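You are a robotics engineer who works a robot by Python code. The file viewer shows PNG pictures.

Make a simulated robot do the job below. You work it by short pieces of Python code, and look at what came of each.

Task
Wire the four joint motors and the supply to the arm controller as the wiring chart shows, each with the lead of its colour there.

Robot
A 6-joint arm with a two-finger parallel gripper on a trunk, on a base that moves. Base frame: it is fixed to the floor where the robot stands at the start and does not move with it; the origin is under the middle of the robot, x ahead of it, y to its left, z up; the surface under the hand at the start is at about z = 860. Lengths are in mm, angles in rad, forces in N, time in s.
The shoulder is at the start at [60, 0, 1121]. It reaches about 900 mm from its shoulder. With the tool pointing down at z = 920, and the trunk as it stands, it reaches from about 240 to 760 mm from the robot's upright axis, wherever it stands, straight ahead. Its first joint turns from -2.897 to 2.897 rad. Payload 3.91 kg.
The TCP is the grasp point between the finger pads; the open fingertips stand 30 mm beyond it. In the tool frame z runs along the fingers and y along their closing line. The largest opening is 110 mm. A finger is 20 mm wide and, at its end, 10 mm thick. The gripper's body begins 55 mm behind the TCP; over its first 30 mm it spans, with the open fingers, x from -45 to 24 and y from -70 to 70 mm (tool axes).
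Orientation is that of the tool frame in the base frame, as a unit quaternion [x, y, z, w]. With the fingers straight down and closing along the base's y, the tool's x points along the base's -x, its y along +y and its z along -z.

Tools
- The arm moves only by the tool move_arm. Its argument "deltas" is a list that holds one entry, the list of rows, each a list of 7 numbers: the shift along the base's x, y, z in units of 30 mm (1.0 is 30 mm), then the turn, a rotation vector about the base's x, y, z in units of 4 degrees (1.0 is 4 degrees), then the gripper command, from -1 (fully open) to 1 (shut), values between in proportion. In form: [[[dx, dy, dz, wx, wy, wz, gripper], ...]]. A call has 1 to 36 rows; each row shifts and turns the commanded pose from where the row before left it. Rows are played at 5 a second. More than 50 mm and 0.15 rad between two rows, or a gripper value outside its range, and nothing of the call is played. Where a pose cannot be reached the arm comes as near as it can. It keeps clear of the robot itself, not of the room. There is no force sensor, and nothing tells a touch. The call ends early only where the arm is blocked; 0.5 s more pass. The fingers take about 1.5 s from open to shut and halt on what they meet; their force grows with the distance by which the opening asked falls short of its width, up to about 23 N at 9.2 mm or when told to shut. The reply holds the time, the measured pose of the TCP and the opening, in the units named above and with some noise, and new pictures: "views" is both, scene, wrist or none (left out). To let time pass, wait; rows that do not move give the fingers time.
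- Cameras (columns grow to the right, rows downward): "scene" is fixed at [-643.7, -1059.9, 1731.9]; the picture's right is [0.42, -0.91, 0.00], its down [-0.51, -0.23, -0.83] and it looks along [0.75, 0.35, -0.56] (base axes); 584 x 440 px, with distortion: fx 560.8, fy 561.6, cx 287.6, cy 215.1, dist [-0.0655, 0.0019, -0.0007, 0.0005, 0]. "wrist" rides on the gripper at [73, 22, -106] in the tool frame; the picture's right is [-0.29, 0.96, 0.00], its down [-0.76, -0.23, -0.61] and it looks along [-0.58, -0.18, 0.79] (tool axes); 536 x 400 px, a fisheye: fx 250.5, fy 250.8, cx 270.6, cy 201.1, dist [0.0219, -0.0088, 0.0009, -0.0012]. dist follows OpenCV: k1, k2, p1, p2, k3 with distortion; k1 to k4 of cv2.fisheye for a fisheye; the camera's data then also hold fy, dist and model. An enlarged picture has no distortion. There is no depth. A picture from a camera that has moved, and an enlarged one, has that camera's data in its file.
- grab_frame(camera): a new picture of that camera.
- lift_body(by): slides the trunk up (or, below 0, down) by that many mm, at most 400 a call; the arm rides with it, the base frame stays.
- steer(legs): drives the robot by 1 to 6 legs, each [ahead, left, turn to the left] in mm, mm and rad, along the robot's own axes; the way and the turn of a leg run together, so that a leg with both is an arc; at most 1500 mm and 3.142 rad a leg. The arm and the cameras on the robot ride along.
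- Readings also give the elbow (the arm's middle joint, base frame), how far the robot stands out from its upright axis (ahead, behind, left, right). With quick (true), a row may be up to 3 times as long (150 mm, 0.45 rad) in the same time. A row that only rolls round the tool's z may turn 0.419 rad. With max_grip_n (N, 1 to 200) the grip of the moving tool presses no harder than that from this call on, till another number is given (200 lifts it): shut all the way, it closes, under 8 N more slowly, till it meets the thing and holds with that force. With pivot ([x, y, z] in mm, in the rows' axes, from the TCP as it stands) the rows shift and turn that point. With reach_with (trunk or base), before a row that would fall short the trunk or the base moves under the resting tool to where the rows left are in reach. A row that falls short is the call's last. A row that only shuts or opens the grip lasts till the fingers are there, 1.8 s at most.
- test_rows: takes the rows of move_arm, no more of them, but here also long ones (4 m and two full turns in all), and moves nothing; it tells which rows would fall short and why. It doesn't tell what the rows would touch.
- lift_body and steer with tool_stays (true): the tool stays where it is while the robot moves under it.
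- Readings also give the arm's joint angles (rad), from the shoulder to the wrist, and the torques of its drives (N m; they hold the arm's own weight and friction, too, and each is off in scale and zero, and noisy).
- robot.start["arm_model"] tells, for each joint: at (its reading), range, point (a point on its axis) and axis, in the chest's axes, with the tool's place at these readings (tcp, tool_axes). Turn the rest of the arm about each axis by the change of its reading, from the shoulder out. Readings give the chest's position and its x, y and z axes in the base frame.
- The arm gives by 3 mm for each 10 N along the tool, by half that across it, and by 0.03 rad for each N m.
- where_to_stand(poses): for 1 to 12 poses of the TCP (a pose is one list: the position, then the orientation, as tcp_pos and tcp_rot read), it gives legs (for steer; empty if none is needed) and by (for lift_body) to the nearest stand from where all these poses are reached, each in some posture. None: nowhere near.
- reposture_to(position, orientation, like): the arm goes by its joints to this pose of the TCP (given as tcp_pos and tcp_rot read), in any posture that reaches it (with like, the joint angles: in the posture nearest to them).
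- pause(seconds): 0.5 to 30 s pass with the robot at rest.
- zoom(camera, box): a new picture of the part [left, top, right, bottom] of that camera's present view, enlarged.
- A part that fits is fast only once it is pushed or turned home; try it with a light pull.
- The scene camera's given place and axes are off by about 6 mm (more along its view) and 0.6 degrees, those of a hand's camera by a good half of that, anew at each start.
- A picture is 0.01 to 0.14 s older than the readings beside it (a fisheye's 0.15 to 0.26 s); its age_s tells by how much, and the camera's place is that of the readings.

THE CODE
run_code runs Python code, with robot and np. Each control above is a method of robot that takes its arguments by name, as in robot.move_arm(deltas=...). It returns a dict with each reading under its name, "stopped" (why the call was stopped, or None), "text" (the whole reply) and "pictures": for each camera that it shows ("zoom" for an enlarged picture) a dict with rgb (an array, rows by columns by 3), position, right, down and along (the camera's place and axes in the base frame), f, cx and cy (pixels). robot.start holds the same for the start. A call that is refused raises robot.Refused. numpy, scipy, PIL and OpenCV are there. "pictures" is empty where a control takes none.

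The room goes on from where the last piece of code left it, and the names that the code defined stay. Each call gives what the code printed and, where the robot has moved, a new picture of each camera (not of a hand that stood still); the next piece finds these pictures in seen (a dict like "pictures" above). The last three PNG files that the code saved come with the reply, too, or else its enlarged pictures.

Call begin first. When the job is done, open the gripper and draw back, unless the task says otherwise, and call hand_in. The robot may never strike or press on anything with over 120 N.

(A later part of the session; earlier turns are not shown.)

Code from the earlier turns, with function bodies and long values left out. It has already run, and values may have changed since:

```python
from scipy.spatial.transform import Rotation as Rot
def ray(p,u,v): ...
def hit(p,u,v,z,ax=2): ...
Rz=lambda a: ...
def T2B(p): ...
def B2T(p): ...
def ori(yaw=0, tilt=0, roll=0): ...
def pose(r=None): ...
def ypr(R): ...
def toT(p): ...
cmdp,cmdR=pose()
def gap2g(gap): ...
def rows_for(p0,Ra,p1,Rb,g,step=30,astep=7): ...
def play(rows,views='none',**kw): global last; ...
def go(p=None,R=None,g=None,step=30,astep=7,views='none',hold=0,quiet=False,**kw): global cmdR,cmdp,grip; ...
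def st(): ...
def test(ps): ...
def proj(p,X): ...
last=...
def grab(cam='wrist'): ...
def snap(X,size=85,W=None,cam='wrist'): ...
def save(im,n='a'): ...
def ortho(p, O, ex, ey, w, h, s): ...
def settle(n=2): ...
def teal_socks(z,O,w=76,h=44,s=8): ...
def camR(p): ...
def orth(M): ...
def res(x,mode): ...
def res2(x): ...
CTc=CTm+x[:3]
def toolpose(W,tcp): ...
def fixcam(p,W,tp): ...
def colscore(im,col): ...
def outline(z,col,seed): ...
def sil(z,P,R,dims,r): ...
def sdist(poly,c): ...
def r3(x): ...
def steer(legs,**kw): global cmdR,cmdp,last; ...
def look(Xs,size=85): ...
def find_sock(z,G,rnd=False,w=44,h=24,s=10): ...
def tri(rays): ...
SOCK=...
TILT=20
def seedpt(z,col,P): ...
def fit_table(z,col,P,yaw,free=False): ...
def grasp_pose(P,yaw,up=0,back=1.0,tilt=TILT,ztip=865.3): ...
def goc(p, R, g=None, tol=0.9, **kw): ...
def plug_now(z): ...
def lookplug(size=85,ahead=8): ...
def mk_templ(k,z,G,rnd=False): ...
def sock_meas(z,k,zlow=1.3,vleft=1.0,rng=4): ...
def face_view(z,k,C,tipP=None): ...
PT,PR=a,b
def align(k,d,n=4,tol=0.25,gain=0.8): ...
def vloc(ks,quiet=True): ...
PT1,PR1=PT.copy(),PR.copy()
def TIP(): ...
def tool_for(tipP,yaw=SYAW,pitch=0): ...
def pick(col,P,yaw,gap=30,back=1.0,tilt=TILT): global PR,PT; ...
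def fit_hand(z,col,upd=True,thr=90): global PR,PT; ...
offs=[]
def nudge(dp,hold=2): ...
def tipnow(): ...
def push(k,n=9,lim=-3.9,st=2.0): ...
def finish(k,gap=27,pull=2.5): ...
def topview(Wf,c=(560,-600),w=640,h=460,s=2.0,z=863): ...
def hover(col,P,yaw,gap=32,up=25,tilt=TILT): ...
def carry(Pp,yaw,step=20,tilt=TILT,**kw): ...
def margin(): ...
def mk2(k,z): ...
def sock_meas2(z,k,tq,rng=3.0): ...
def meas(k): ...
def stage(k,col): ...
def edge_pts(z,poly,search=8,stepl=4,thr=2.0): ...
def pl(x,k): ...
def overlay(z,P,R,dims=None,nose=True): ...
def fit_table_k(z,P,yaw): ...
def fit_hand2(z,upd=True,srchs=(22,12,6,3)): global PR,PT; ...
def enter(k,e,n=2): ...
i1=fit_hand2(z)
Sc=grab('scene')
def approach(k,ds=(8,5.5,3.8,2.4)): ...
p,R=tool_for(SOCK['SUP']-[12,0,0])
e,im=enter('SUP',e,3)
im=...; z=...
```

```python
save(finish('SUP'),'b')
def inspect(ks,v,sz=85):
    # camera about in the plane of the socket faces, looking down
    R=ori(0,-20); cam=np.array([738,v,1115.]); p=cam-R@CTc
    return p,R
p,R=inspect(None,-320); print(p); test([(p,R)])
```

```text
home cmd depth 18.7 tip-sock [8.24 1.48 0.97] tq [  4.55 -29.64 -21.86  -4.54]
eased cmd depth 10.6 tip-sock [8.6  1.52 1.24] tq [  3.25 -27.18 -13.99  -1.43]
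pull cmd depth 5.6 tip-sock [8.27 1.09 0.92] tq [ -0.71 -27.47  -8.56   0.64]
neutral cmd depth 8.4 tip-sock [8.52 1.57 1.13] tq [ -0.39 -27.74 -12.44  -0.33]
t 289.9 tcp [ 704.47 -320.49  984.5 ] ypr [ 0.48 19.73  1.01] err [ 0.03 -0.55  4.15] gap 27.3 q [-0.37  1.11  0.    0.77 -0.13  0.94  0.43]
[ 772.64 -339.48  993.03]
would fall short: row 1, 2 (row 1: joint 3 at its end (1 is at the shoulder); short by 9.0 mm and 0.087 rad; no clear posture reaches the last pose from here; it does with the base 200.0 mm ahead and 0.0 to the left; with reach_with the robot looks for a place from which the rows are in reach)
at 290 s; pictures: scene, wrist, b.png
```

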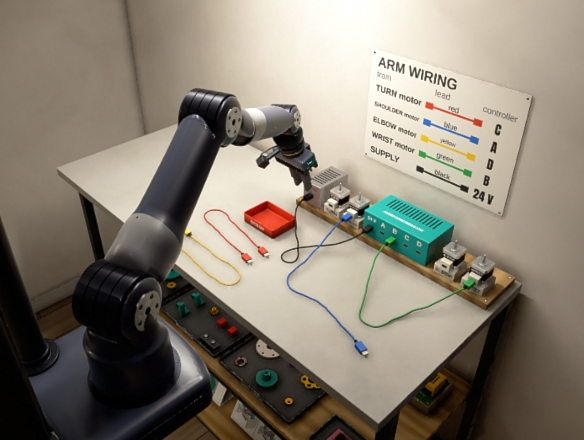

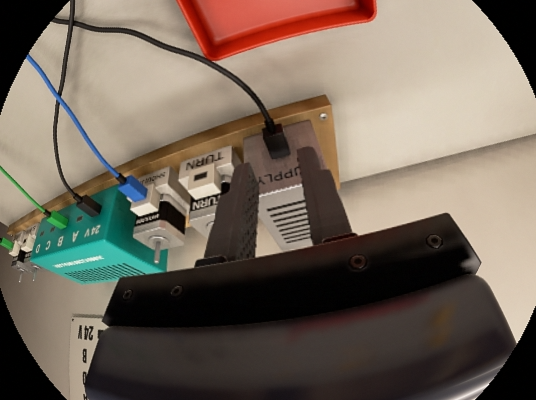

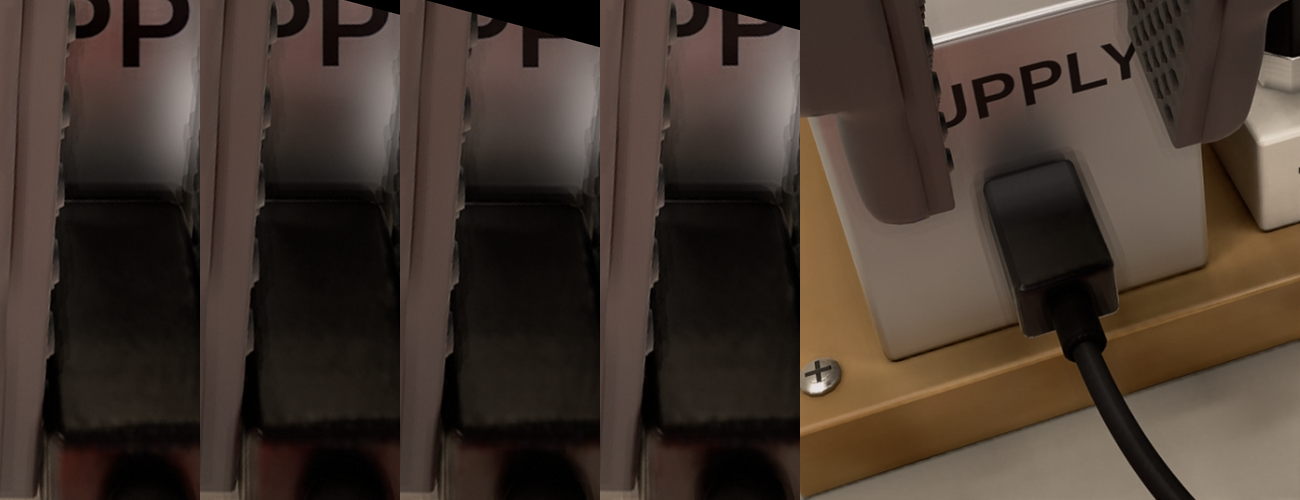

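```python
RND=False; NOSE=np.array([21.05,0,0])
go([640,-380,1040],ori(0,15),g=gap2g(110))
go([520,-680,1040],ori(-30,5),hold=2)
Wf,zs=look([[460,-750,866]],120); save(topview(Wf),'b')
z=zs[0]; sd=seedpt(z,'blue',np.array([460,-750,866])); P=hit(z,*sd,869); print(P)
P,yaw=fit_table(z,'blue',P,-110); save(overlay(z,P,Rz(np.radians(yaw))))
```

```text
t 291.1 tcp [ 641.99 -378.75 1040.6 ] ypr [ 0.11 14.72  0.12] err [1.99 1.25 0.6 ] gap 109.7 q [-0.31  0.86  0.    1.05 -0.09  0.99  0.36]
t 294.5 tcp [ 521.56 -682.03 1045.2 ] ypr [-29.88   4.82   0.04] err [ 1.56 -2.03  5.2 ] gap 109.7 q [ 0.26  0.61  0.    1.46 -0.03  0.99  0.28]
[ 455.6  -747.72  869.  ]
fit [ 454.87 -750.51 -107.7 ] med 0.44 100
at 295 s; pictures: scene, wrist, b.png, a.png
```

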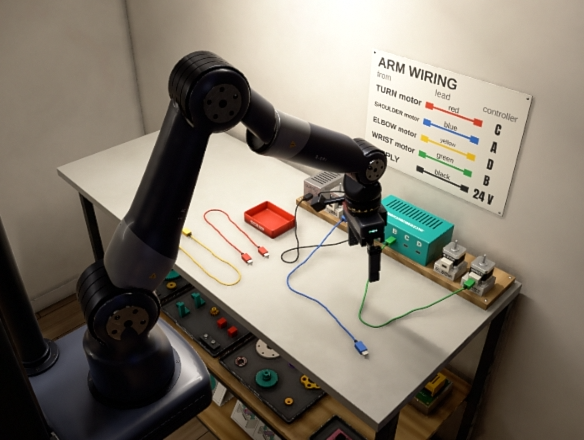

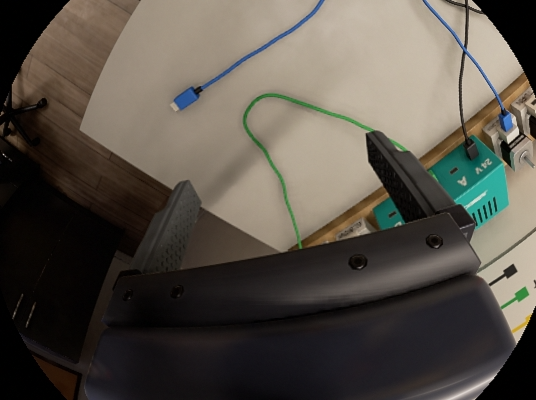

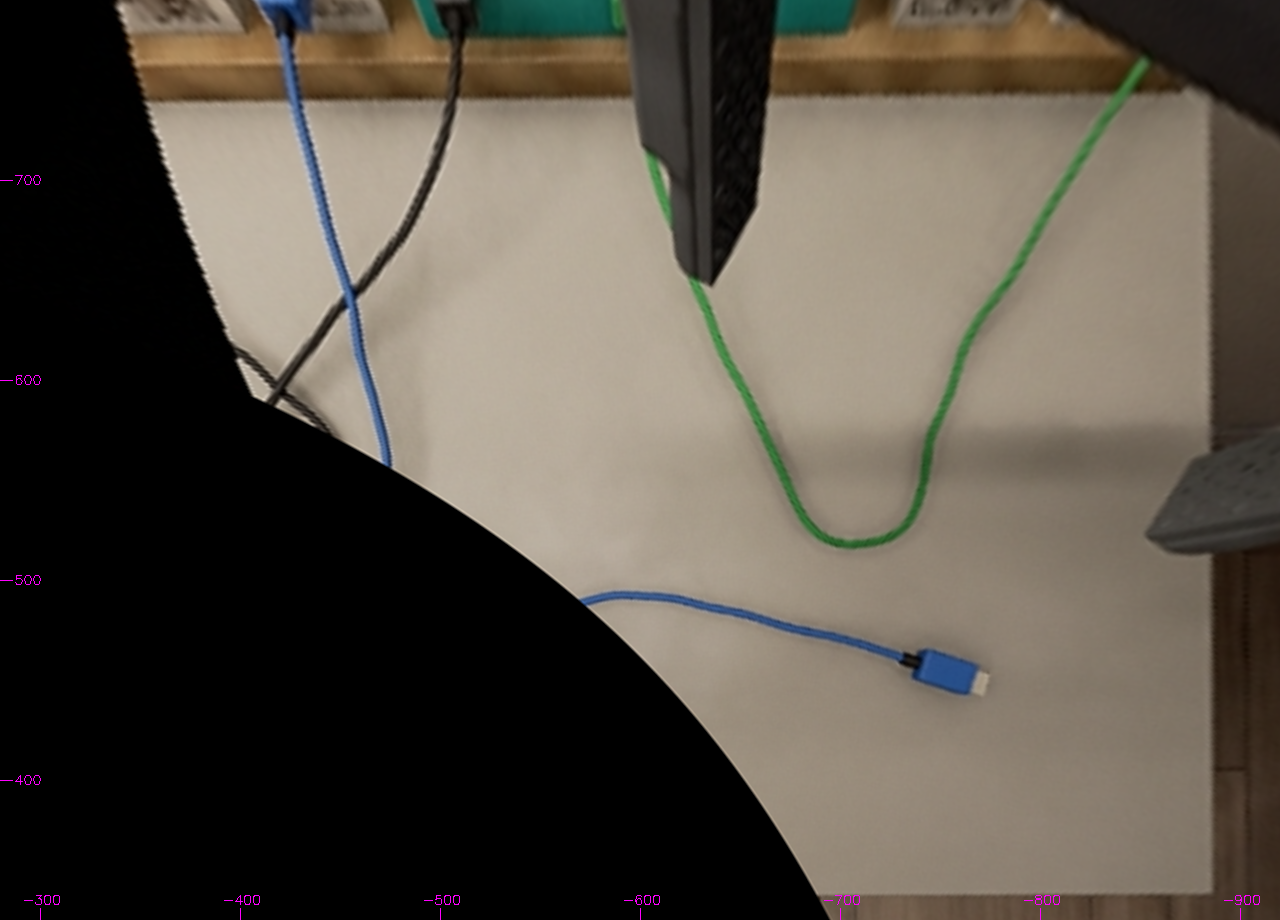

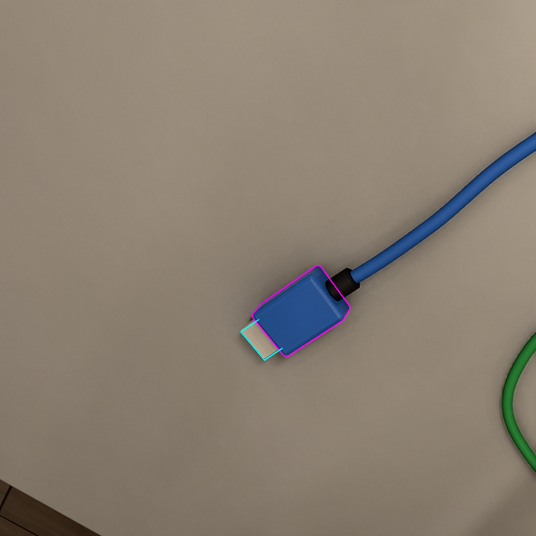

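```python
def pick(col,P,yaw,gap=30,back=1.3,tilt=TILT):
    global PT,PR
    p,R=grasp_pose(P,yaw,8,back=back,tilt=tilt); goc(p,R,g=gap2g(gap))
    go(cmdp-[0,0,8.0],step=5,hold=1)
    Wf,zs=look([P]); z=zs[0]; pt,Rt=z['tp']
    PT=Rt.T@(P-pt); print('plug in tool',PT,'tip z',(pt+30*Rt[:,2])[2]); PT[1]=PT1[1]; PR=ori(0,tilt).T@ori(0,TILT)@PR1
    PR=PR@Rot.from_rotvec([0,-np.radians(1.0),0]).as_matrix()
    go(g=1.0,hold=3)
    go(cmdp+[0,0,15],step=8,quiet=True)
P,yaw=hover('blue',P,yaw)
pick('blue',P,yaw)
carry([480,-745,925],-95)
carry([560,-715,950],-55)
carry([630,-640,955],-15)
carry([660,-570,945],0,hold=1)
Wf,z=lookplug(); fit_hand(z,'blue'); i1=fit_hand(z,'blue'); margin(); save(i1,'b')
Sc=grab('scene'); save(snap([600,-540,880],170,Sc,'scene'))
```

```text
t 298.8 tcp [ 459.24 -740.43  919.5 ] ypr [-107.62   20.09    0.18] err [ 0.95 -0.65  1.01] gap 32.5 q [ 0.27  0.83  0.    1.62 -0.51  0.78  2.  ]
fit [ 454.16 -751.99 -108.51] med 0.6 245
e0 [1.18 0.5  2.16] e1 [-0.89 -0.08 -0.31]
t 301.1 tcp [ 457.27 -740.35  894.5 ] ypr [-108.42   20.09    0.06] err [0.39 1.08 2.74] gap 29.9 q [ 0.28  0.89  0.    1.61 -0.54  0.73  2.05]
plug in tool [-2.04  0.96 30.19] tip z 866.0713759535067
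t 302.4 tcp [ 457.42 -740.18  894.4 ] ypr [-108.43   20.2     0.01] err [0.54 1.25 2.64] gap 14.8 q [ 0.28  0.89  0.    1.61 -0.54  0.74  2.04]
t 304.3 tcp [ 479.87 -732.21  955.9 ] ypr [-95.08  20.07   0.09] err [-0.89  0.56  3.23] gap 14.8 q [ 0.25  0.75  0.    1.6  -0.49  0.8   1.77]
t 306.2 tcp [ 552.63 -704.64  979.  ] ypr [-54.78  19.67  -0.03] err [-0.09  0.52  1.33] gap 14.8 q [ 0.21  0.75  0.    1.5  -0.38  0.67  1.03]
t 308.4 tcp [ 617.85 -637.33  986.6 ] ypr [-14.96  19.88   0.04] err [-0.24 -0.19  3.93] gap 14.8 q [ 0.14  0.8   0.    1.38 -0.07  0.62  0.18]
t 309.7 tcp [ 647.92 -570.13  976.2 ] ypr [ 0.1  19.78  0.14] err [0.16 0.18 3.53] gap 14.8 q [ 0.04  0.87  0.    1.28  0.02  0.64 -0.04]
hand fit [ 0.51 -0.08  0.26  0.09 -0.98 -0.1 ] n 233 med 0.32
hand fit [ 0.03 -0.03 -0.02  0.01 -0.13 -0.1 ] n 310 med 0.46
finger front corner in plug frame [ 7.94 -0.49  2.06] pitch [-0.87 -1.09 -0.62]
at 310 s; pictures: scene, wrist, b.png, a.png
```

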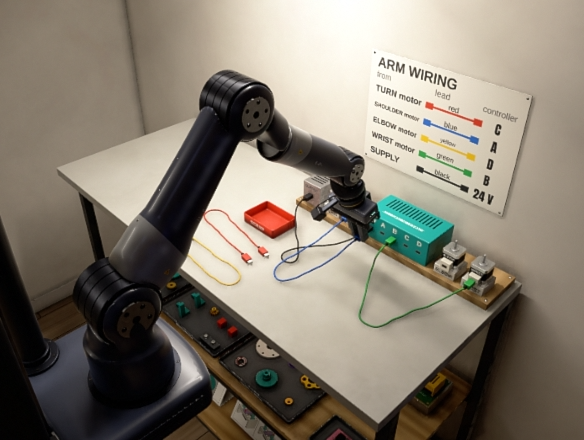

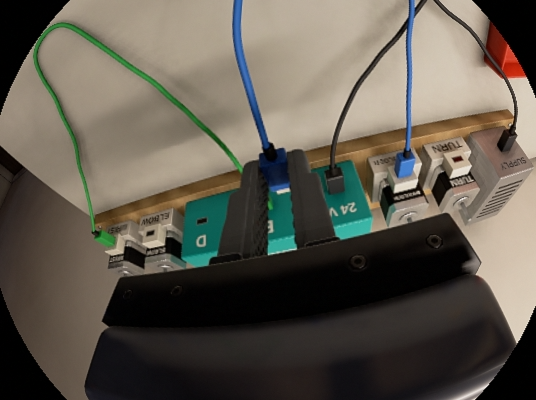

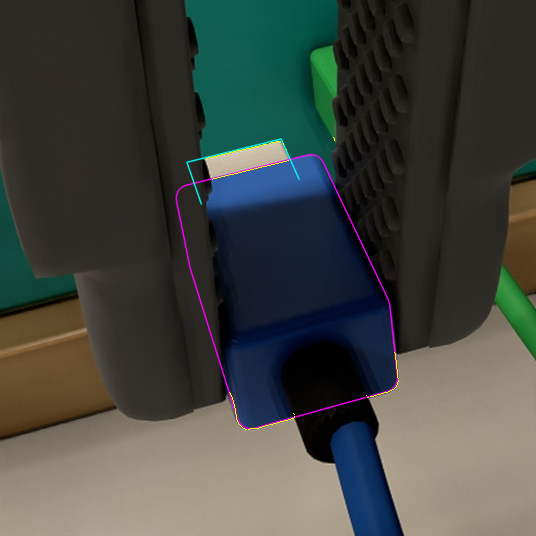

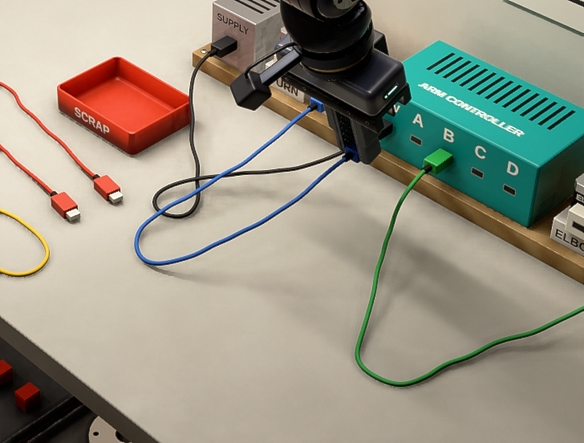

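```python
p,R=tool_for(SOCK['A']-[45,0,0]); go(p,R,step=15,hold=1)
p,R=tool_for(SOCK['A']-[12,0,0]); go(p,R,step=8,hold=2); offs.clear()
e,im=approach('A'); save(im)
```

```text
t 310.7 tcp [ 671.5  -564.73  942.6 ] ypr [ 1.21 18.66  0.93] err [-0.31  2.01  2.74] gap 14.8 q [ 0.03  0.99  0.    1.16  0.04  0.67 -0.07]
t 312.2 tcp [ 706.13 -566.01  943.1 ] ypr [ 1.21 18.66  0.93] err [1.32 0.73 3.24] gap 14.8 q [ 0.04  1.06  0.    1.    0.04  0.75 -0.07]
d 11.05 e [ 0.41 -1.81] eray [1.73 6.4 ] ncc 0.96 C [-564.16  914.73] off 0.9 cmd [ 704.8  -566.74  939.86] tq [  0.39 -24.56  -9.44  -0.26]
d 8.02 e [-0.17 -1.46] eray [0.78 4.5 ] ncc 0.95 C [-565.04  914.44] off 0.9 cmd [ 707.85 -566.36  938.49] tq [  0.1  -24.68  -9.44  -0.28]
d 5.86 e [-0.21 -0.15] eray [0.49 4.2 ] ncc 0.93 C [-566.64  913.17] off -0.1 cmd [ 710.37 -566.44  937.73] tq [  0.5  -24.31  -9.22  -0.28]
d 4.05 e [0.24 0.24] eray [0.72 3.25] ncc 0.92 C [-566.09  914.3 ] off -0.4 cmd [ 712.43 -566.55  937.76] tq [  0.56 -24.71  -9.51  -0.25]
d 2.30 e [-0.66  0.09] eray [-0.38  1.8 ] ncc 0.92 C [-564.99  914.58] off 0.8 cmd [ 714.08 -566.39  938.03] tq [  0.59 -24.84  -9.4   -0.22]
d 2.28 e [-0.27 -0.14] eray [-0.    1.55] ncc 0.92 C [-565.03  914.62] off 1.1 cmd [ 714.08 -566.72  938.17] tq [  0.6  -24.27  -9.65  -0.18]
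at 316 s; pictures: scene, wrist, a.png
```

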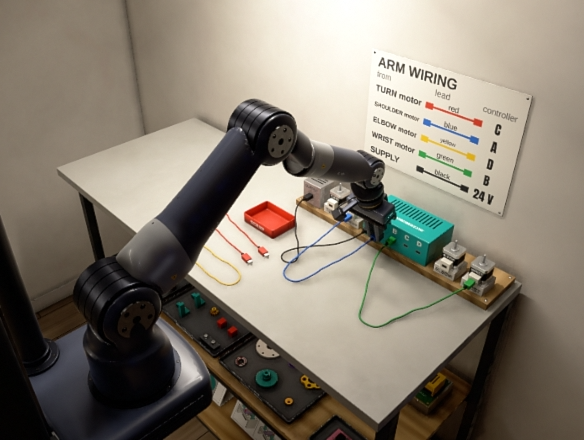

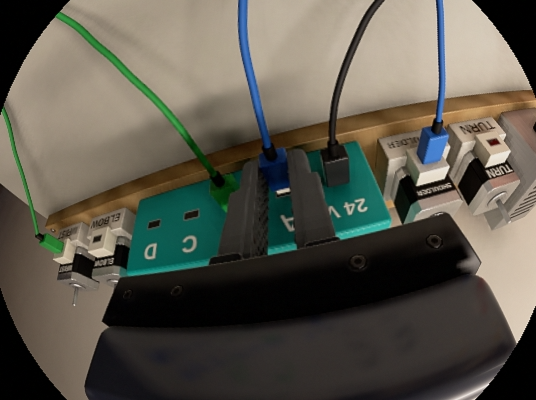

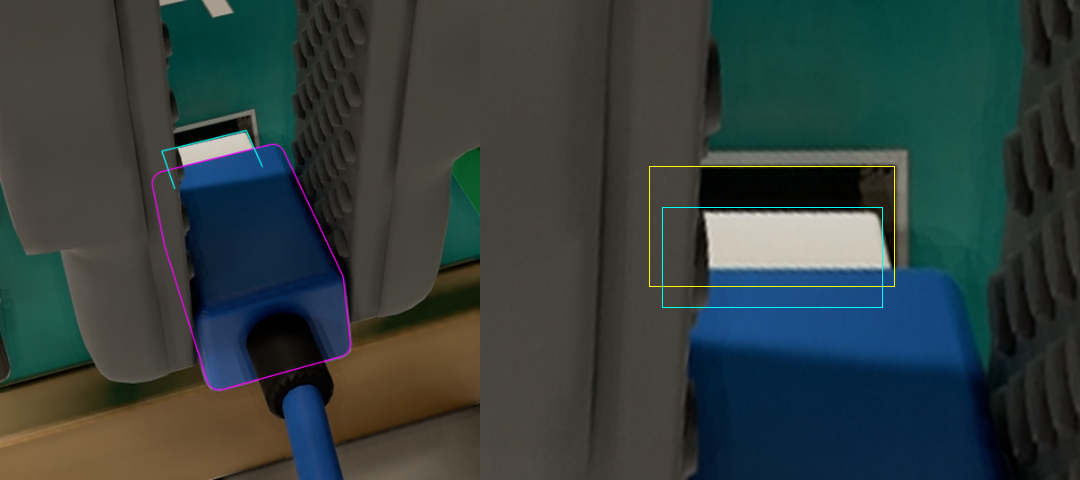

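```python
def insert(k,e,n=2):
    e,im=enter(k,e,n); save(im,'c')
    if abs(e[1])<0.7 and -0.8<e[2]<1.3 and last['joint torques'][5]>-1.3:
        im,z=push(k,n=10); save(im); save(overlay(z,*plug_now(z))[::-1,::-1],'b')
    else: print('not pushed')
insert('A',e)
```

```text
d 0.89 e [-0.66 -0.26] eray [-0.55  0.4 ] ncc 0.91 C [-565.07  913.52] off -0.1 cmd [ 715.68 -566.81  938.19] tq [  0.42 -24.47  -9.47  -0.21]
d -0.59 e [ 0.33 -0.06] eray [ 0.26 -0.5 ] ncc 0.91 C [-565.51  912.34] off -0.7 cmd [ 717.28 -567.06  938.17] tq [  0.39 -24.97  -9.67  -0.19]
cmd tip depth 2.5 tip-sock [ 2.07  0.92 -0.33] tq [  0.1  -25.23 -11.89  -0.76]
cmd tip depth 4.5 tip-sock [2.67 0.5  1.03] tq [ -0.44 -26.34 -13.5   -1.37]
cmd tip depth 6.5 tip-sock [ 3.46 -0.02 -0.33] tq [ -0.31 -26.   -14.9   -1.79]
cmd tip depth 8.5 tip-sock [ 4.53  0.57 -0.64] tq [ -0.27 -26.83 -15.7   -2.22]
cmd tip depth 10.5 tip-sock [ 7.21  0.98 -1.34] tq [ -0.26 -26.34 -14.65  -1.96]
cmd tip depth 12.5 tip-sock [ 8.19  0.09 -0.86] tq [ -0.61 -26.46 -15.32  -2.17]
cmd tip depth 14.5 tip-sock [ 8.45  0.09 -0.3 ] tq [ -0.51 -28.03 -18.87  -3.13]
cmd tip depth 16.5 tip-sock [ 8.39  0.32 -0.47] tq [ -0.47 -27.67 -20.54  -3.79]
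cmd tip depth 18.5 tip-sock [ 8.55  0.52 -0.6 ] tq [ -0.84 -28.81 -22.5   -4.79]
at 324 s; pictures: scene, wrist, c.png, a.png, b.png
```

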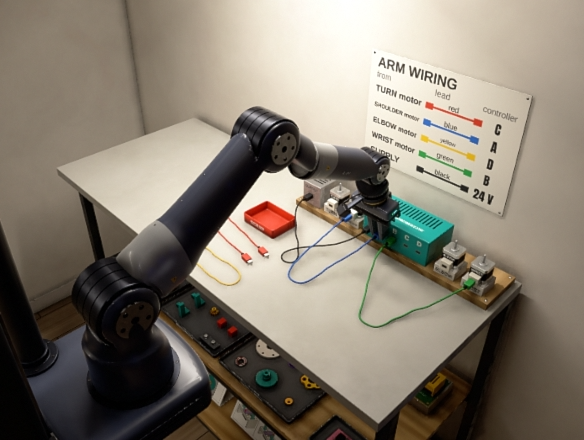

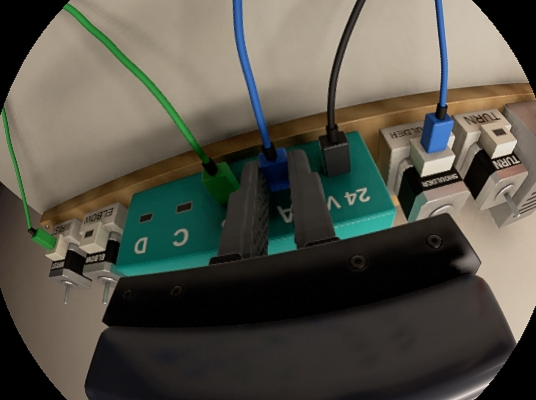

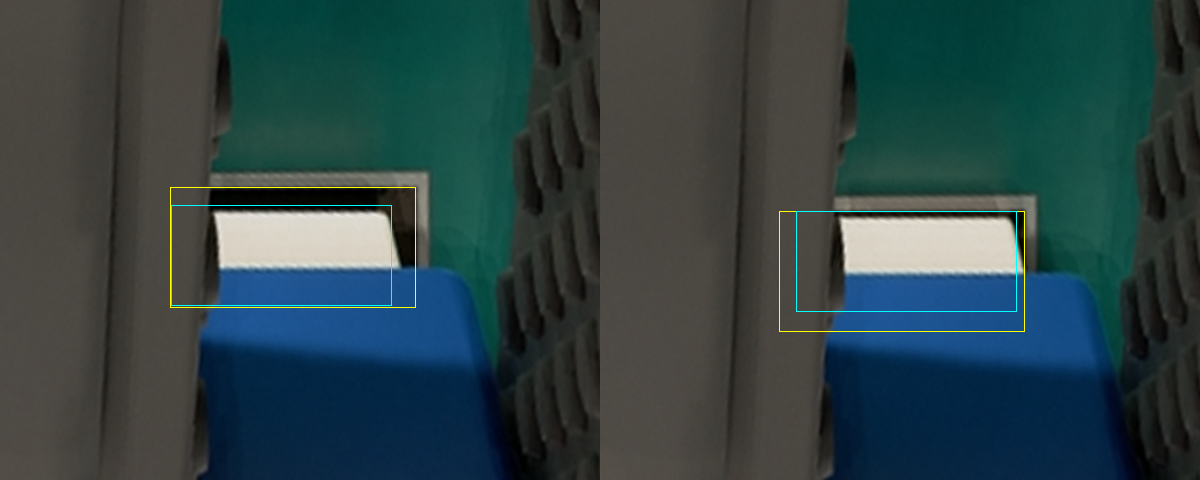

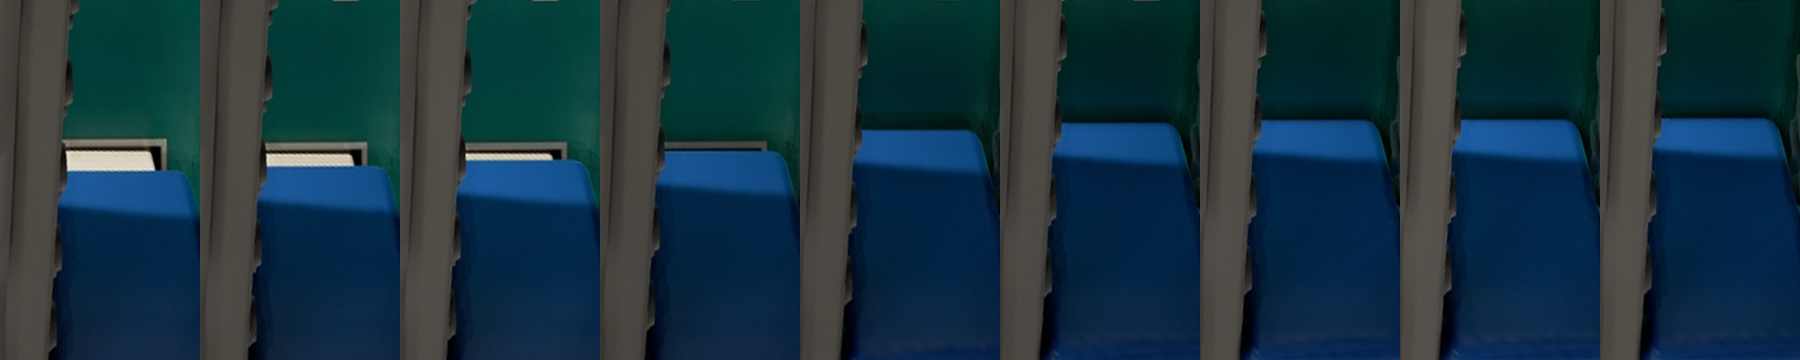

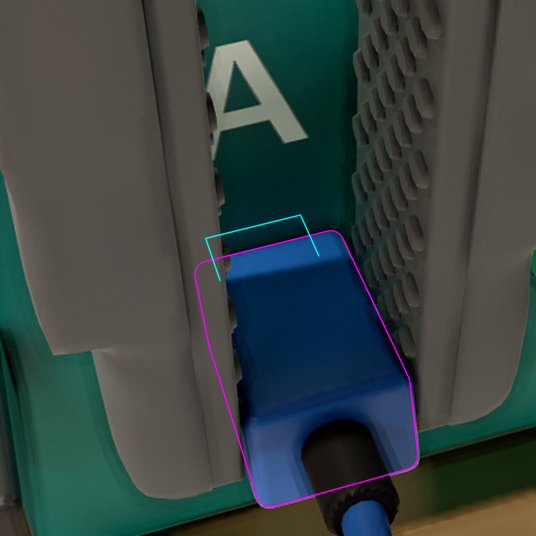

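```python
save(finish('A',gap=24),'b')
go([620,-500,1060],ori(0,10))
go([520,-330,1090],ori(0,-5),g=gap2g(110),hold=2)
Wf,zs=look([[500,-365,866]],110); save(topview(Wf,(530,-370)))
```

```text
home cmd depth 18.5 tip-sock [ 8.55  0.52 -0.6 ] tq [ -0.84 -28.81 -22.5   -4.79]
eased cmd depth 9.9 tip-sock [ 8.17  0.38 -0.8 ] tq [  0.55 -27.23 -15.26  -1.7 ]
pull cmd depth 4.4 tip-sock [ 8.13 -0.05 -0.86] tq [  0.14 -27.31  -7.8    0.84]
neutral cmd depth 7.2 tip-sock [ 8.17  0.17 -0.7 ] tq [ -0.23 -26.45 -10.66   0.1 ]
t 331.1 tcp [ 705.88 -568.36  984.7 ] ypr [ 1.19 18.68  0.82] err [ 1.92 -1.36  2.53] gap 23.8 q [ 0.04  1.    0.    0.99  0.04  0.83 -0.06]
t 332.6 tcp [ 620.03 -500.08 1065.  ] ypr [ 0.18  9.74 -0.25] err [ 0.03 -0.08  5.  ] gap 23.8 q [-0.1   0.75  0.    1.16 -0.02  1.06  0.12]
t 334.6 tcp [ 520.14 -330.08 1092.  ] ypr [-0.08 -5.2  -0.3 ] err [ 0.14 -0.08  2.  ] gap 109.7 q [-0.43  0.72  0.    1.11  0.04  1.39  0.43]
at 335 s; pictures: scene, wrist, b.png, a.png
```

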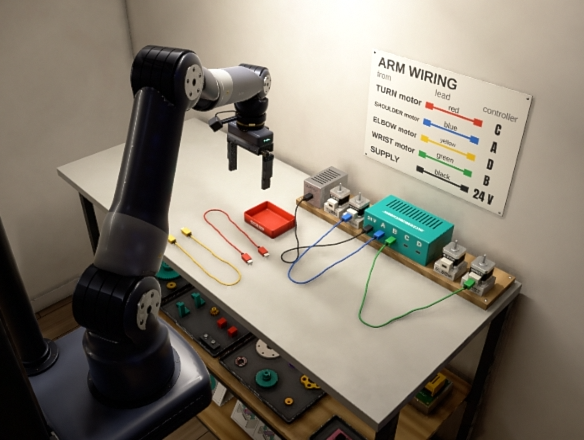

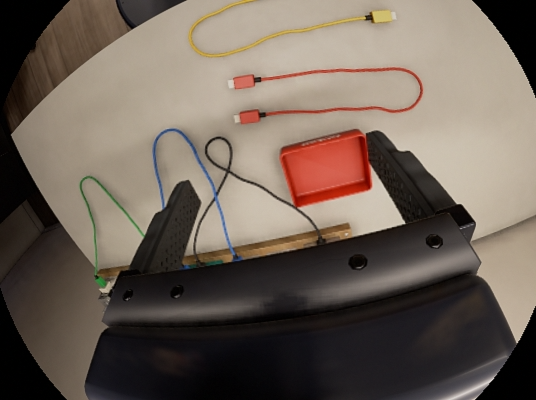

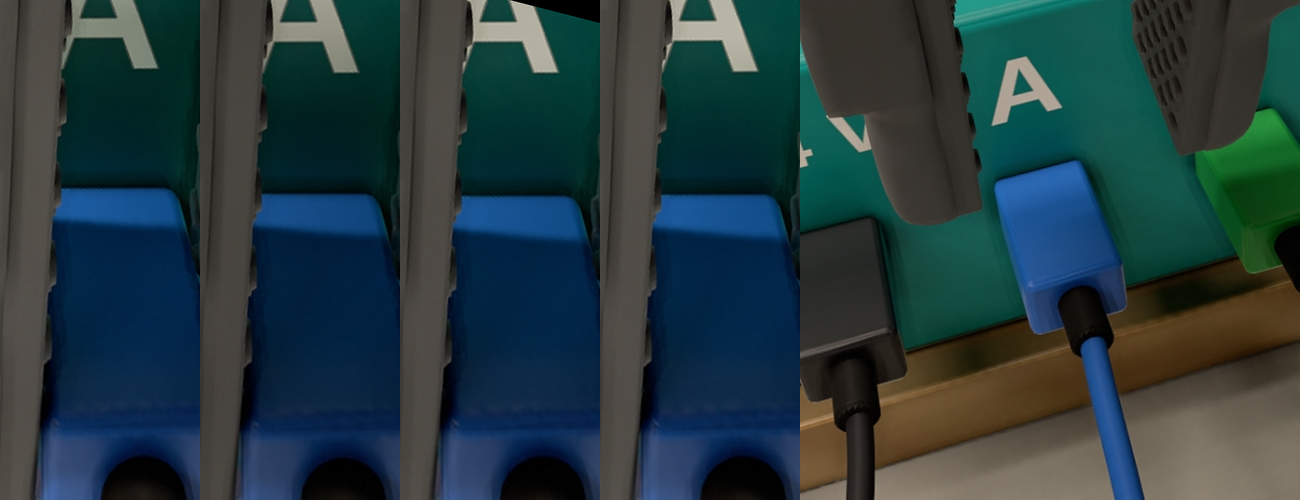

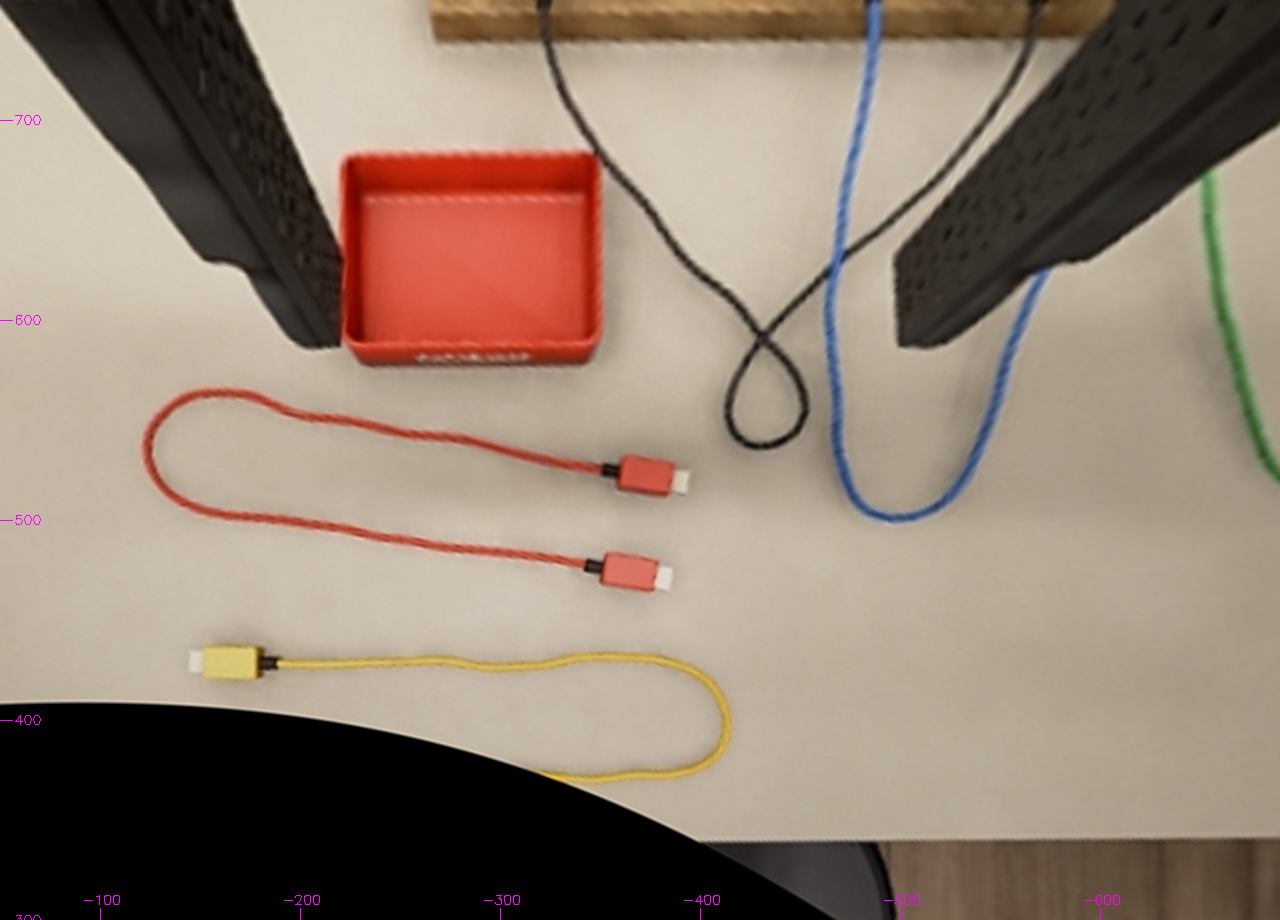

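```python
P,yaw=hover('red',[474,-364],-97)
pick('red',P,yaw)
carry([460,-450,915],-90)
carry([470,-560,930],-70)
carry([560,-630,950],-30,hold=1)
Sc=grab('scene'); save(snap([560,-480,880],190,Sc,'scene'),'c')
```

```text
t 339.8 tcp [ 477.02 -352.09  922.8 ] ypr [-97.17  19.81  -0.2 ] err [1.65 0.73 4.31] gap 32.0 q [-0.55  0.94  0.    1.35 -0.3   1.1   2.43]
fit [ 472.96 -364.06  -99.72] med 0.52 285
e0 [-0.9   0.35  3.11] e1 [0.35 0.09 1.86]
t 341.9 tcp [ 475.42 -353.48  894.9 ] ypr [-99.86  20.    -0.36] err [-0.2  -0.54  3.9 ] gap 29.8 q [-0.55  1.    0.    1.33 -0.29  1.06  2.48]
plug in tool [-0.9  -0.62 29.91] tip z 866.2078784851418
t 343.3 tcp [ 475.54 -353.22  895.2 ] ypr [-99.74  20.04  -0.28] err [-0.09 -0.28  4.2 ] gap 14.7 q [-0.55  1.    0.    1.33 -0.29  1.07  2.48]
t 345.6 tcp [ 460.5  -438.43  948.4 ] ypr [-90.36  19.97   0.16] err [0.81 0.49 5.6 ] gap 14.7 q [-0.42  0.78  0.    1.59 -0.39  0.96  2.26]
t 347.4 tcp [ 468.2  -550.22  962.3 ] ypr [-70.19  20.11  -0.07] err [ 2.29 -0.52  4.5 ] gap 14.7 q [-0.17  0.65  0.    1.77 -0.53  0.73  1.81]
t 349.7 tcp [ 551.82 -625.31  981.9 ] ypr [-29.87  19.98   0.2 ] err [ 1.57 -0.57  4.1 ] gap 14.7 q [ 0.09  0.69  0.    1.61 -0.29  0.54  0.67]
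at 350 s; pictures: scene, wrist, a.png, c.png
```

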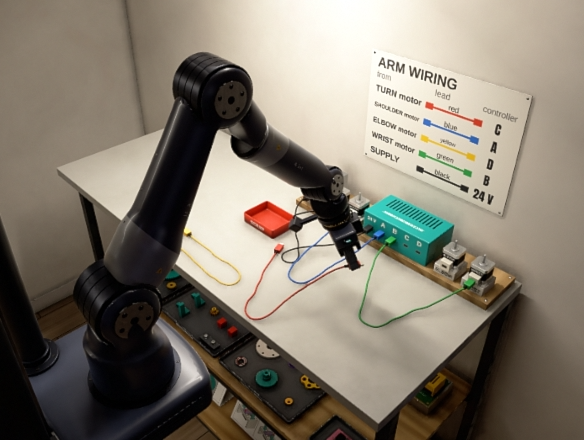

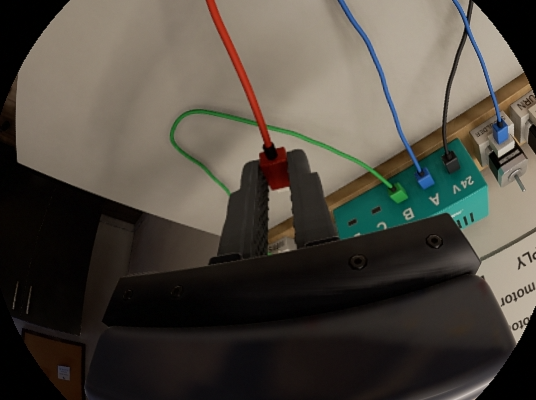

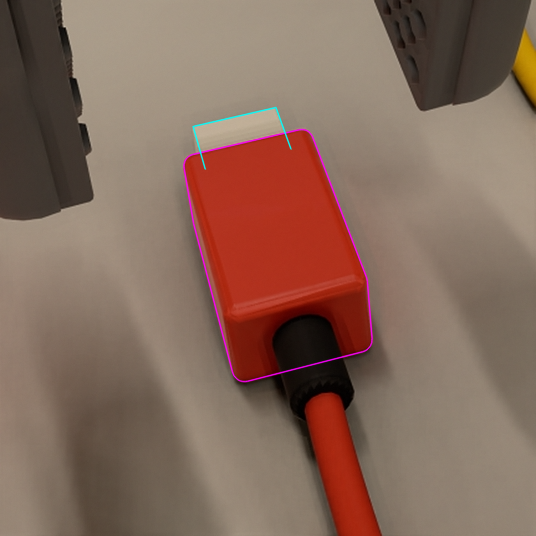

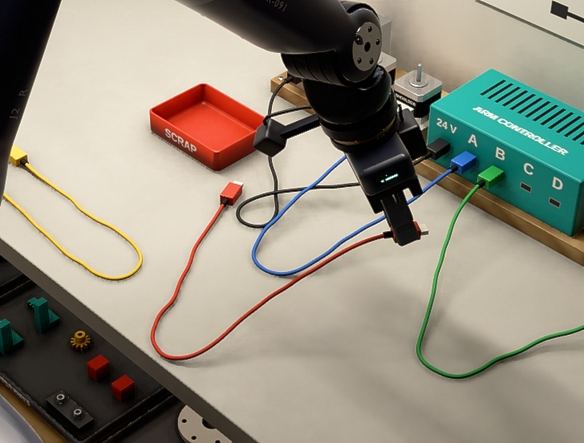

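```python
cmdp=cmdp+[0.5,0,3.0]
carry([650,-640,945],0,hold=1)
Wf,z=lookplug(); fit_hand(z,'red'); i1=fit_hand(z,'red'); margin(); save(i1,'b')
p,R=tool_for(SOCK['C']-[45,0,0]); go(p,R,step=15,hold=1)
p,R=tool_for(SOCK['C']-[12,0,0]); go(p,R,step=8,hold=2); offs.clear()
e,im=approach('C'); save(im)
```

```text
t 351.3 tcp [ 639.27 -641.39  974.3 ] ypr [ 0.17 19.83 -0.1 ] err [ 0.35 -1.07  1.5 ] gap 14.7 q [ 0.17  0.87  0.    1.28  0.09  0.65 -0.23]
hand fit [ 2.1   0.1  -0.68  0.32 -0.43 -0.37] n 234 med 0.31
hand fit [ 0.21 -0.05 -0.19  0.04 -0.26 -0.11] n 234 med 0.29
finger front corner in plug frame [ 7.35 -0.57  3.35] pitch [-0.61 -0.68 -0.91]
t 352.6 tcp [ 670.94 -639.    941.5 ] ypr [ 1.08 19.38  0.25] err [-0.57 -0.17  0.33] gap 14.7 q [ 0.16  1.    0.    1.15  0.1   0.67 -0.24]
t 354.1 tcp [ 704.77 -638.02  940.1 ] ypr [ 1.08 19.38  0.25] err [ 0.27  0.82 -1.07] gap 14.7 q [ 0.15  1.07  0.    0.99  0.09  0.74 -0.21]
d 11.82 e [0.05 1.46] eray [ 1.56 10.09] ncc 0.98 C [-636.57  914.52] off 0.2 cmd [ 704.51 -638.84  941.17] tq [  0.47 -24.72  -9.36  -0.27]
d 8.61 e [-0.17 -1.04] eray [0.92 5.25] ncc 0.96 C [-637.51  913.88] off -1.0 cmd [ 708.33 -638.76  942.58] tq [  0.31 -24.09  -9.95  -0.19]
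d 5.15 e [ 0.19 -2.17] eray [0.85 1.6 ] ncc 0.95 C [-636.8   914.02] off 0.6 cmd [ 711.44 -638.83  942.07] tq [  0.63 -24.8   -9.48  -0.28]
d 3.81 e [0.26 0.32] eray [0.74 3.1 ] ncc 0.93 C [-637.14  913.93] off -0.1 cmd [ 712.79 -638.71  940.89] tq [  0.54 -25.16  -9.5   -0.21]
d 2.43 e [ 0.6  -1.08] eray [0.91 0.7 ] ncc 0.93 C [-637.76  913.75] off -0.3 cmd [ 714.2  -638.54  941.21] tq [  0.54 -24.65  -9.63  -0.22]
d 2.51 e [ 0.68 -1.13] eray [1.  0.7] ncc 0.93 C [-637.63  913.86] off -0.2 cmd [ 714.2  -638.24  940.77] tq [  0.59 -24.48  -9.91  -0.15]
d 2.48 e [0.56 0.09] eray [0.87 1.9 ] ncc 0.93 C [-637.31  913.84] off -0.9 cmd [ 714.2 -637.9  940.3] tq [  0.51 -24.54  -9.88  -0.21]
d 2.73 e [-0.44 -0.19] eray [-0.09  1.8 ] ncc 0.92 C [-636.37  914.02] off -0.6 cmd [ 714.2  -637.62  940.45] tq [  0.27 -24.91  -9.58  -0.19]
at 359 s; pictures: scene, wrist, b.png, a.png
```

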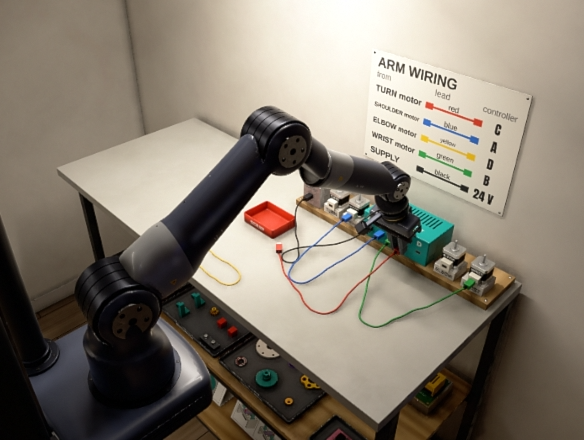

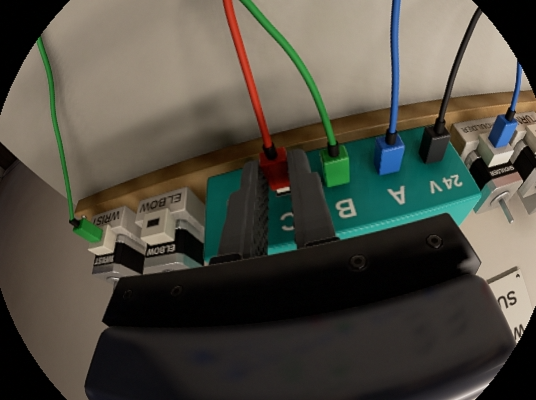

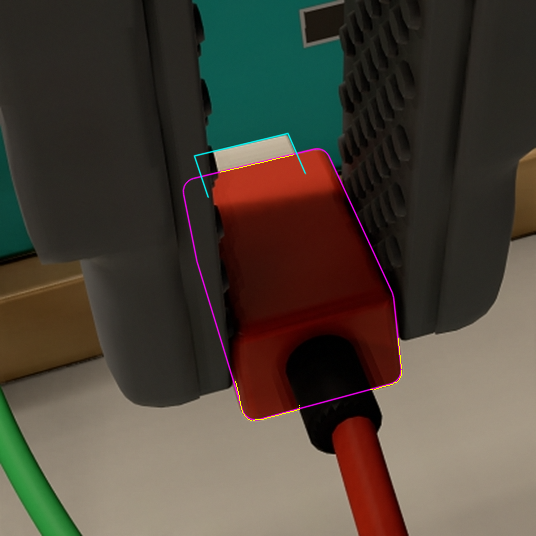

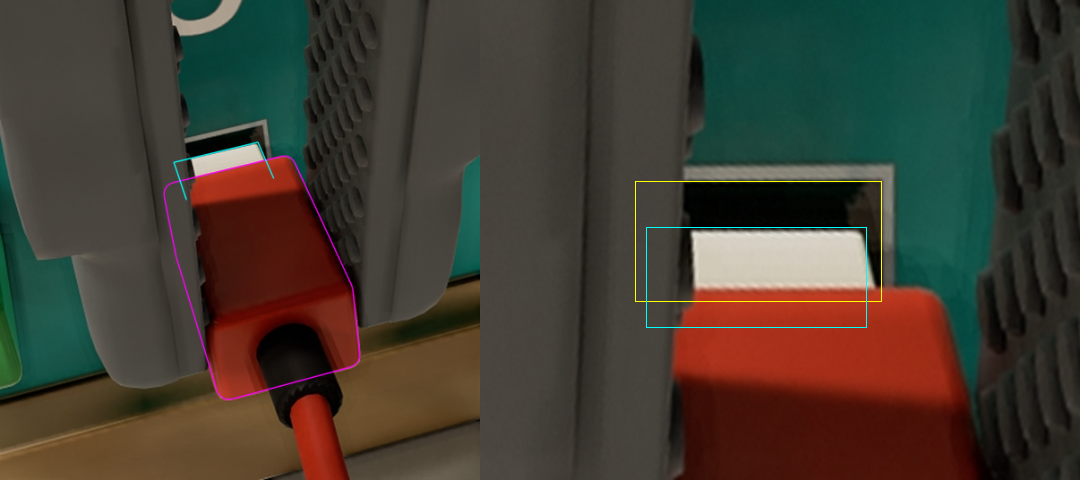

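```python
insert('C',e)
```

```text
d 1.30 e [-0.78  0.  ] eray [-0.62  0.95] ncc 0.92 C [-636.87  914.49] off -1.0 cmd [ 715.8  -637.78  940.45] tq [  0.53 -24.57  -9.93  -0.26]
d -0.23 e [-0.67 -0.13] eray [-0.7 -0.3] ncc 0.92 C [-636.76  913.73] off -0.6 cmd [ 717.4  -638.08  940.53] tq [  1.02 -25.28 -10.48  -0.45]
cmd tip depth 2.9 tip-sock [0.76 0.41 0.48] tq [  0.83 -25.71 -11.67  -0.82]
cmd tip depth 4.9 tip-sock [2.67 0.09 0.57] tq [  0.53 -25.22 -12.11  -1.23]
cmd tip depth 6.9 tip-sock [3.92 0.38 0.37] tq [ -0.41 -25.5  -14.24  -1.86]
cmd tip depth 8.9 tip-sock [4.87 0.28 0.66] tq [ -0.77 -26.37 -16.1   -2.38]
cmd tip depth 10.9 tip-sock [ 7.31  0.33 -0.3 ] tq [ -0.54 -25.5  -13.57  -1.72]
cmd tip depth 12.9 tip-sock [ 8.6   0.61 -0.23] tq [ -0.86 -27.38 -17.42  -2.83]
cmd tip depth 14.9 tip-sock [ 8.78  0.17 -0.26] tq [ -0.32 -27.9  -18.98  -3.41]
cmd tip depth 16.9 tip-sock [ 8.57  0.39 -0.25] tq [ -1.98 -28.18 -21.57  -4.26]
at 367 s; pictures: scene, wrist, c.png, a.png, b.png
```

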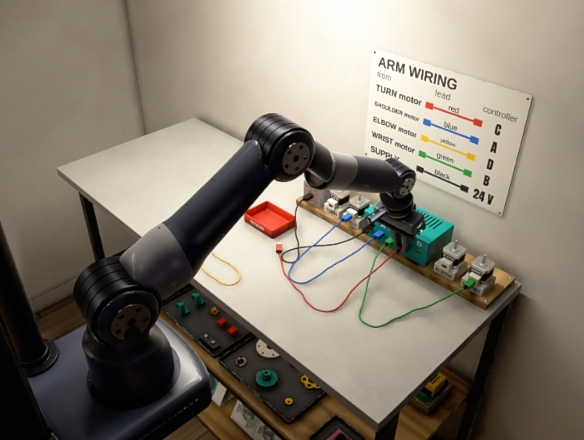

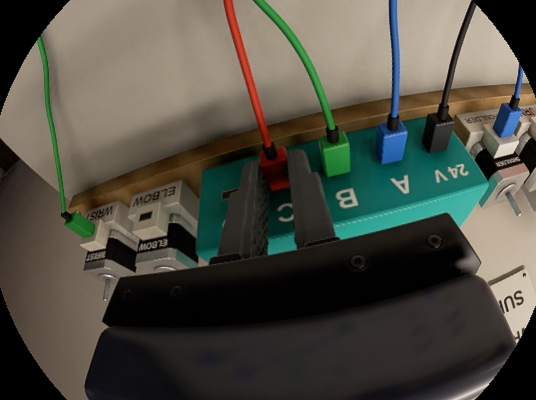

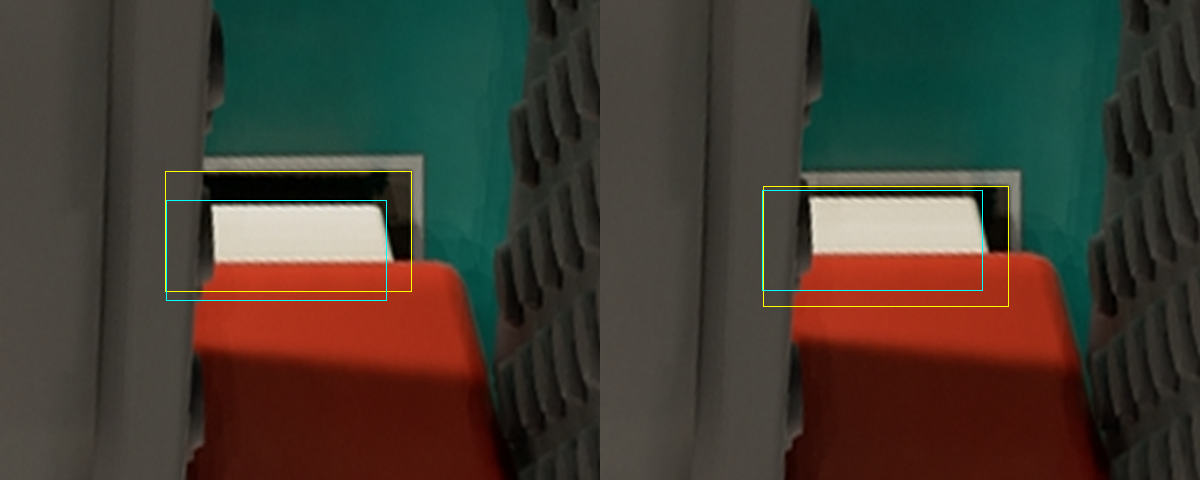

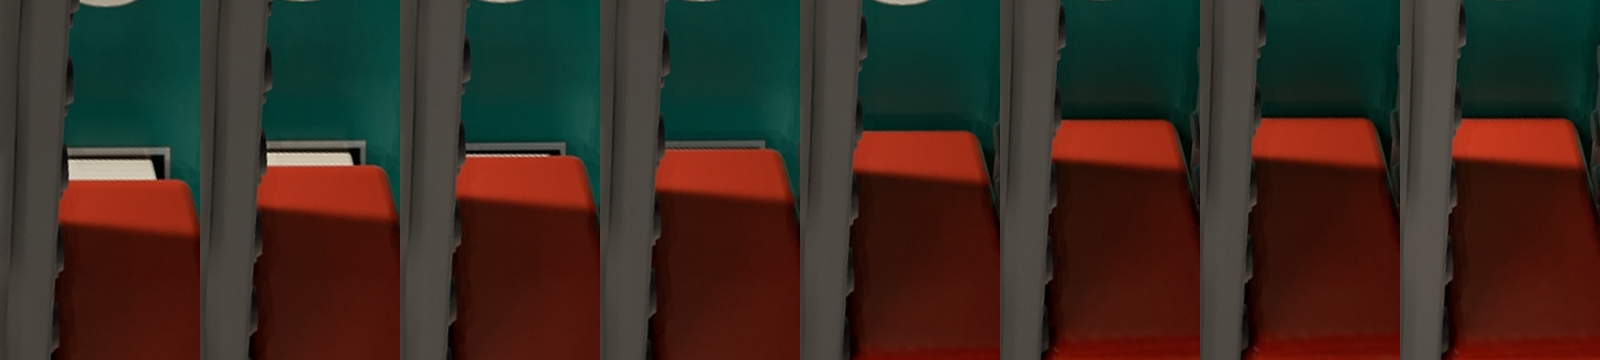

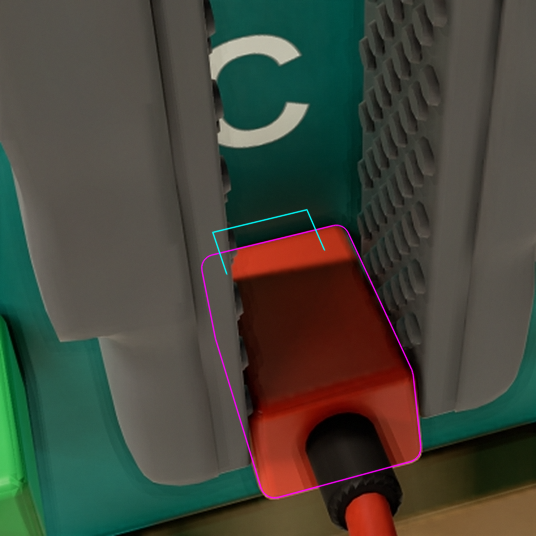

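```python
save(finish('C',gap=24),'b')
go([640,-600,1040],ori(0,15))
go([530,-400,1020],ori(20,0),g=gap2g(90),hold=2)
Wf,zs=look([[525,-385,866]],130); save(zs[0]['rgb'][::-1,::-1],'c'); save(topview(Wf,(540,-420),400,300,2.5))
```

```text
home cmd depth 16.9 tip-sock [ 8.57  0.39 -0.25] tq [ -1.98 -28.18 -21.57  -4.26]
eased cmd depth 9.4 tip-sock [ 8.02  0.33 -0.53] tq [ -0.01 -24.53 -11.54  -0.77]
pull cmd depth 5.8 tip-sock [ 7.88 -0.13  0.11] tq [  0.46 -25.66  -7.83   0.49]
neutral cmd depth 8.6 tip-sock [8.5  0.21 0.03] tq [  0.43 -26.45 -10.61   0.03]
t 373.1 tcp [ 707.67 -637.72  984.9 ] ypr [ 1.11 19.22  0.46] err [2.53 0.29 0.37] gap 24.0 q [ 0.15  1.01  0.    0.96  0.08  0.84 -0.2 ]
t 374.3 tcp [ 639.56 -598.33 1040.6 ] ypr [-0.01 14.96  0.06] err [-0.44  1.67  0.6 ] gap 24.0 q [ 0.09  0.79  0.    1.19  0.03  0.9  -0.09]
t 376.4 tcp [ 529.98 -400.75 1024.  ] ypr [20.11 -0.11 -0.46] err [-0.02 -0.75  4.  ] gap 90.2 q [-0.31  0.72  0.    1.34 -0.01  1.08 -0.03]
at 376 s; pictures: scene, wrist, b.png, c.png, a.png
```

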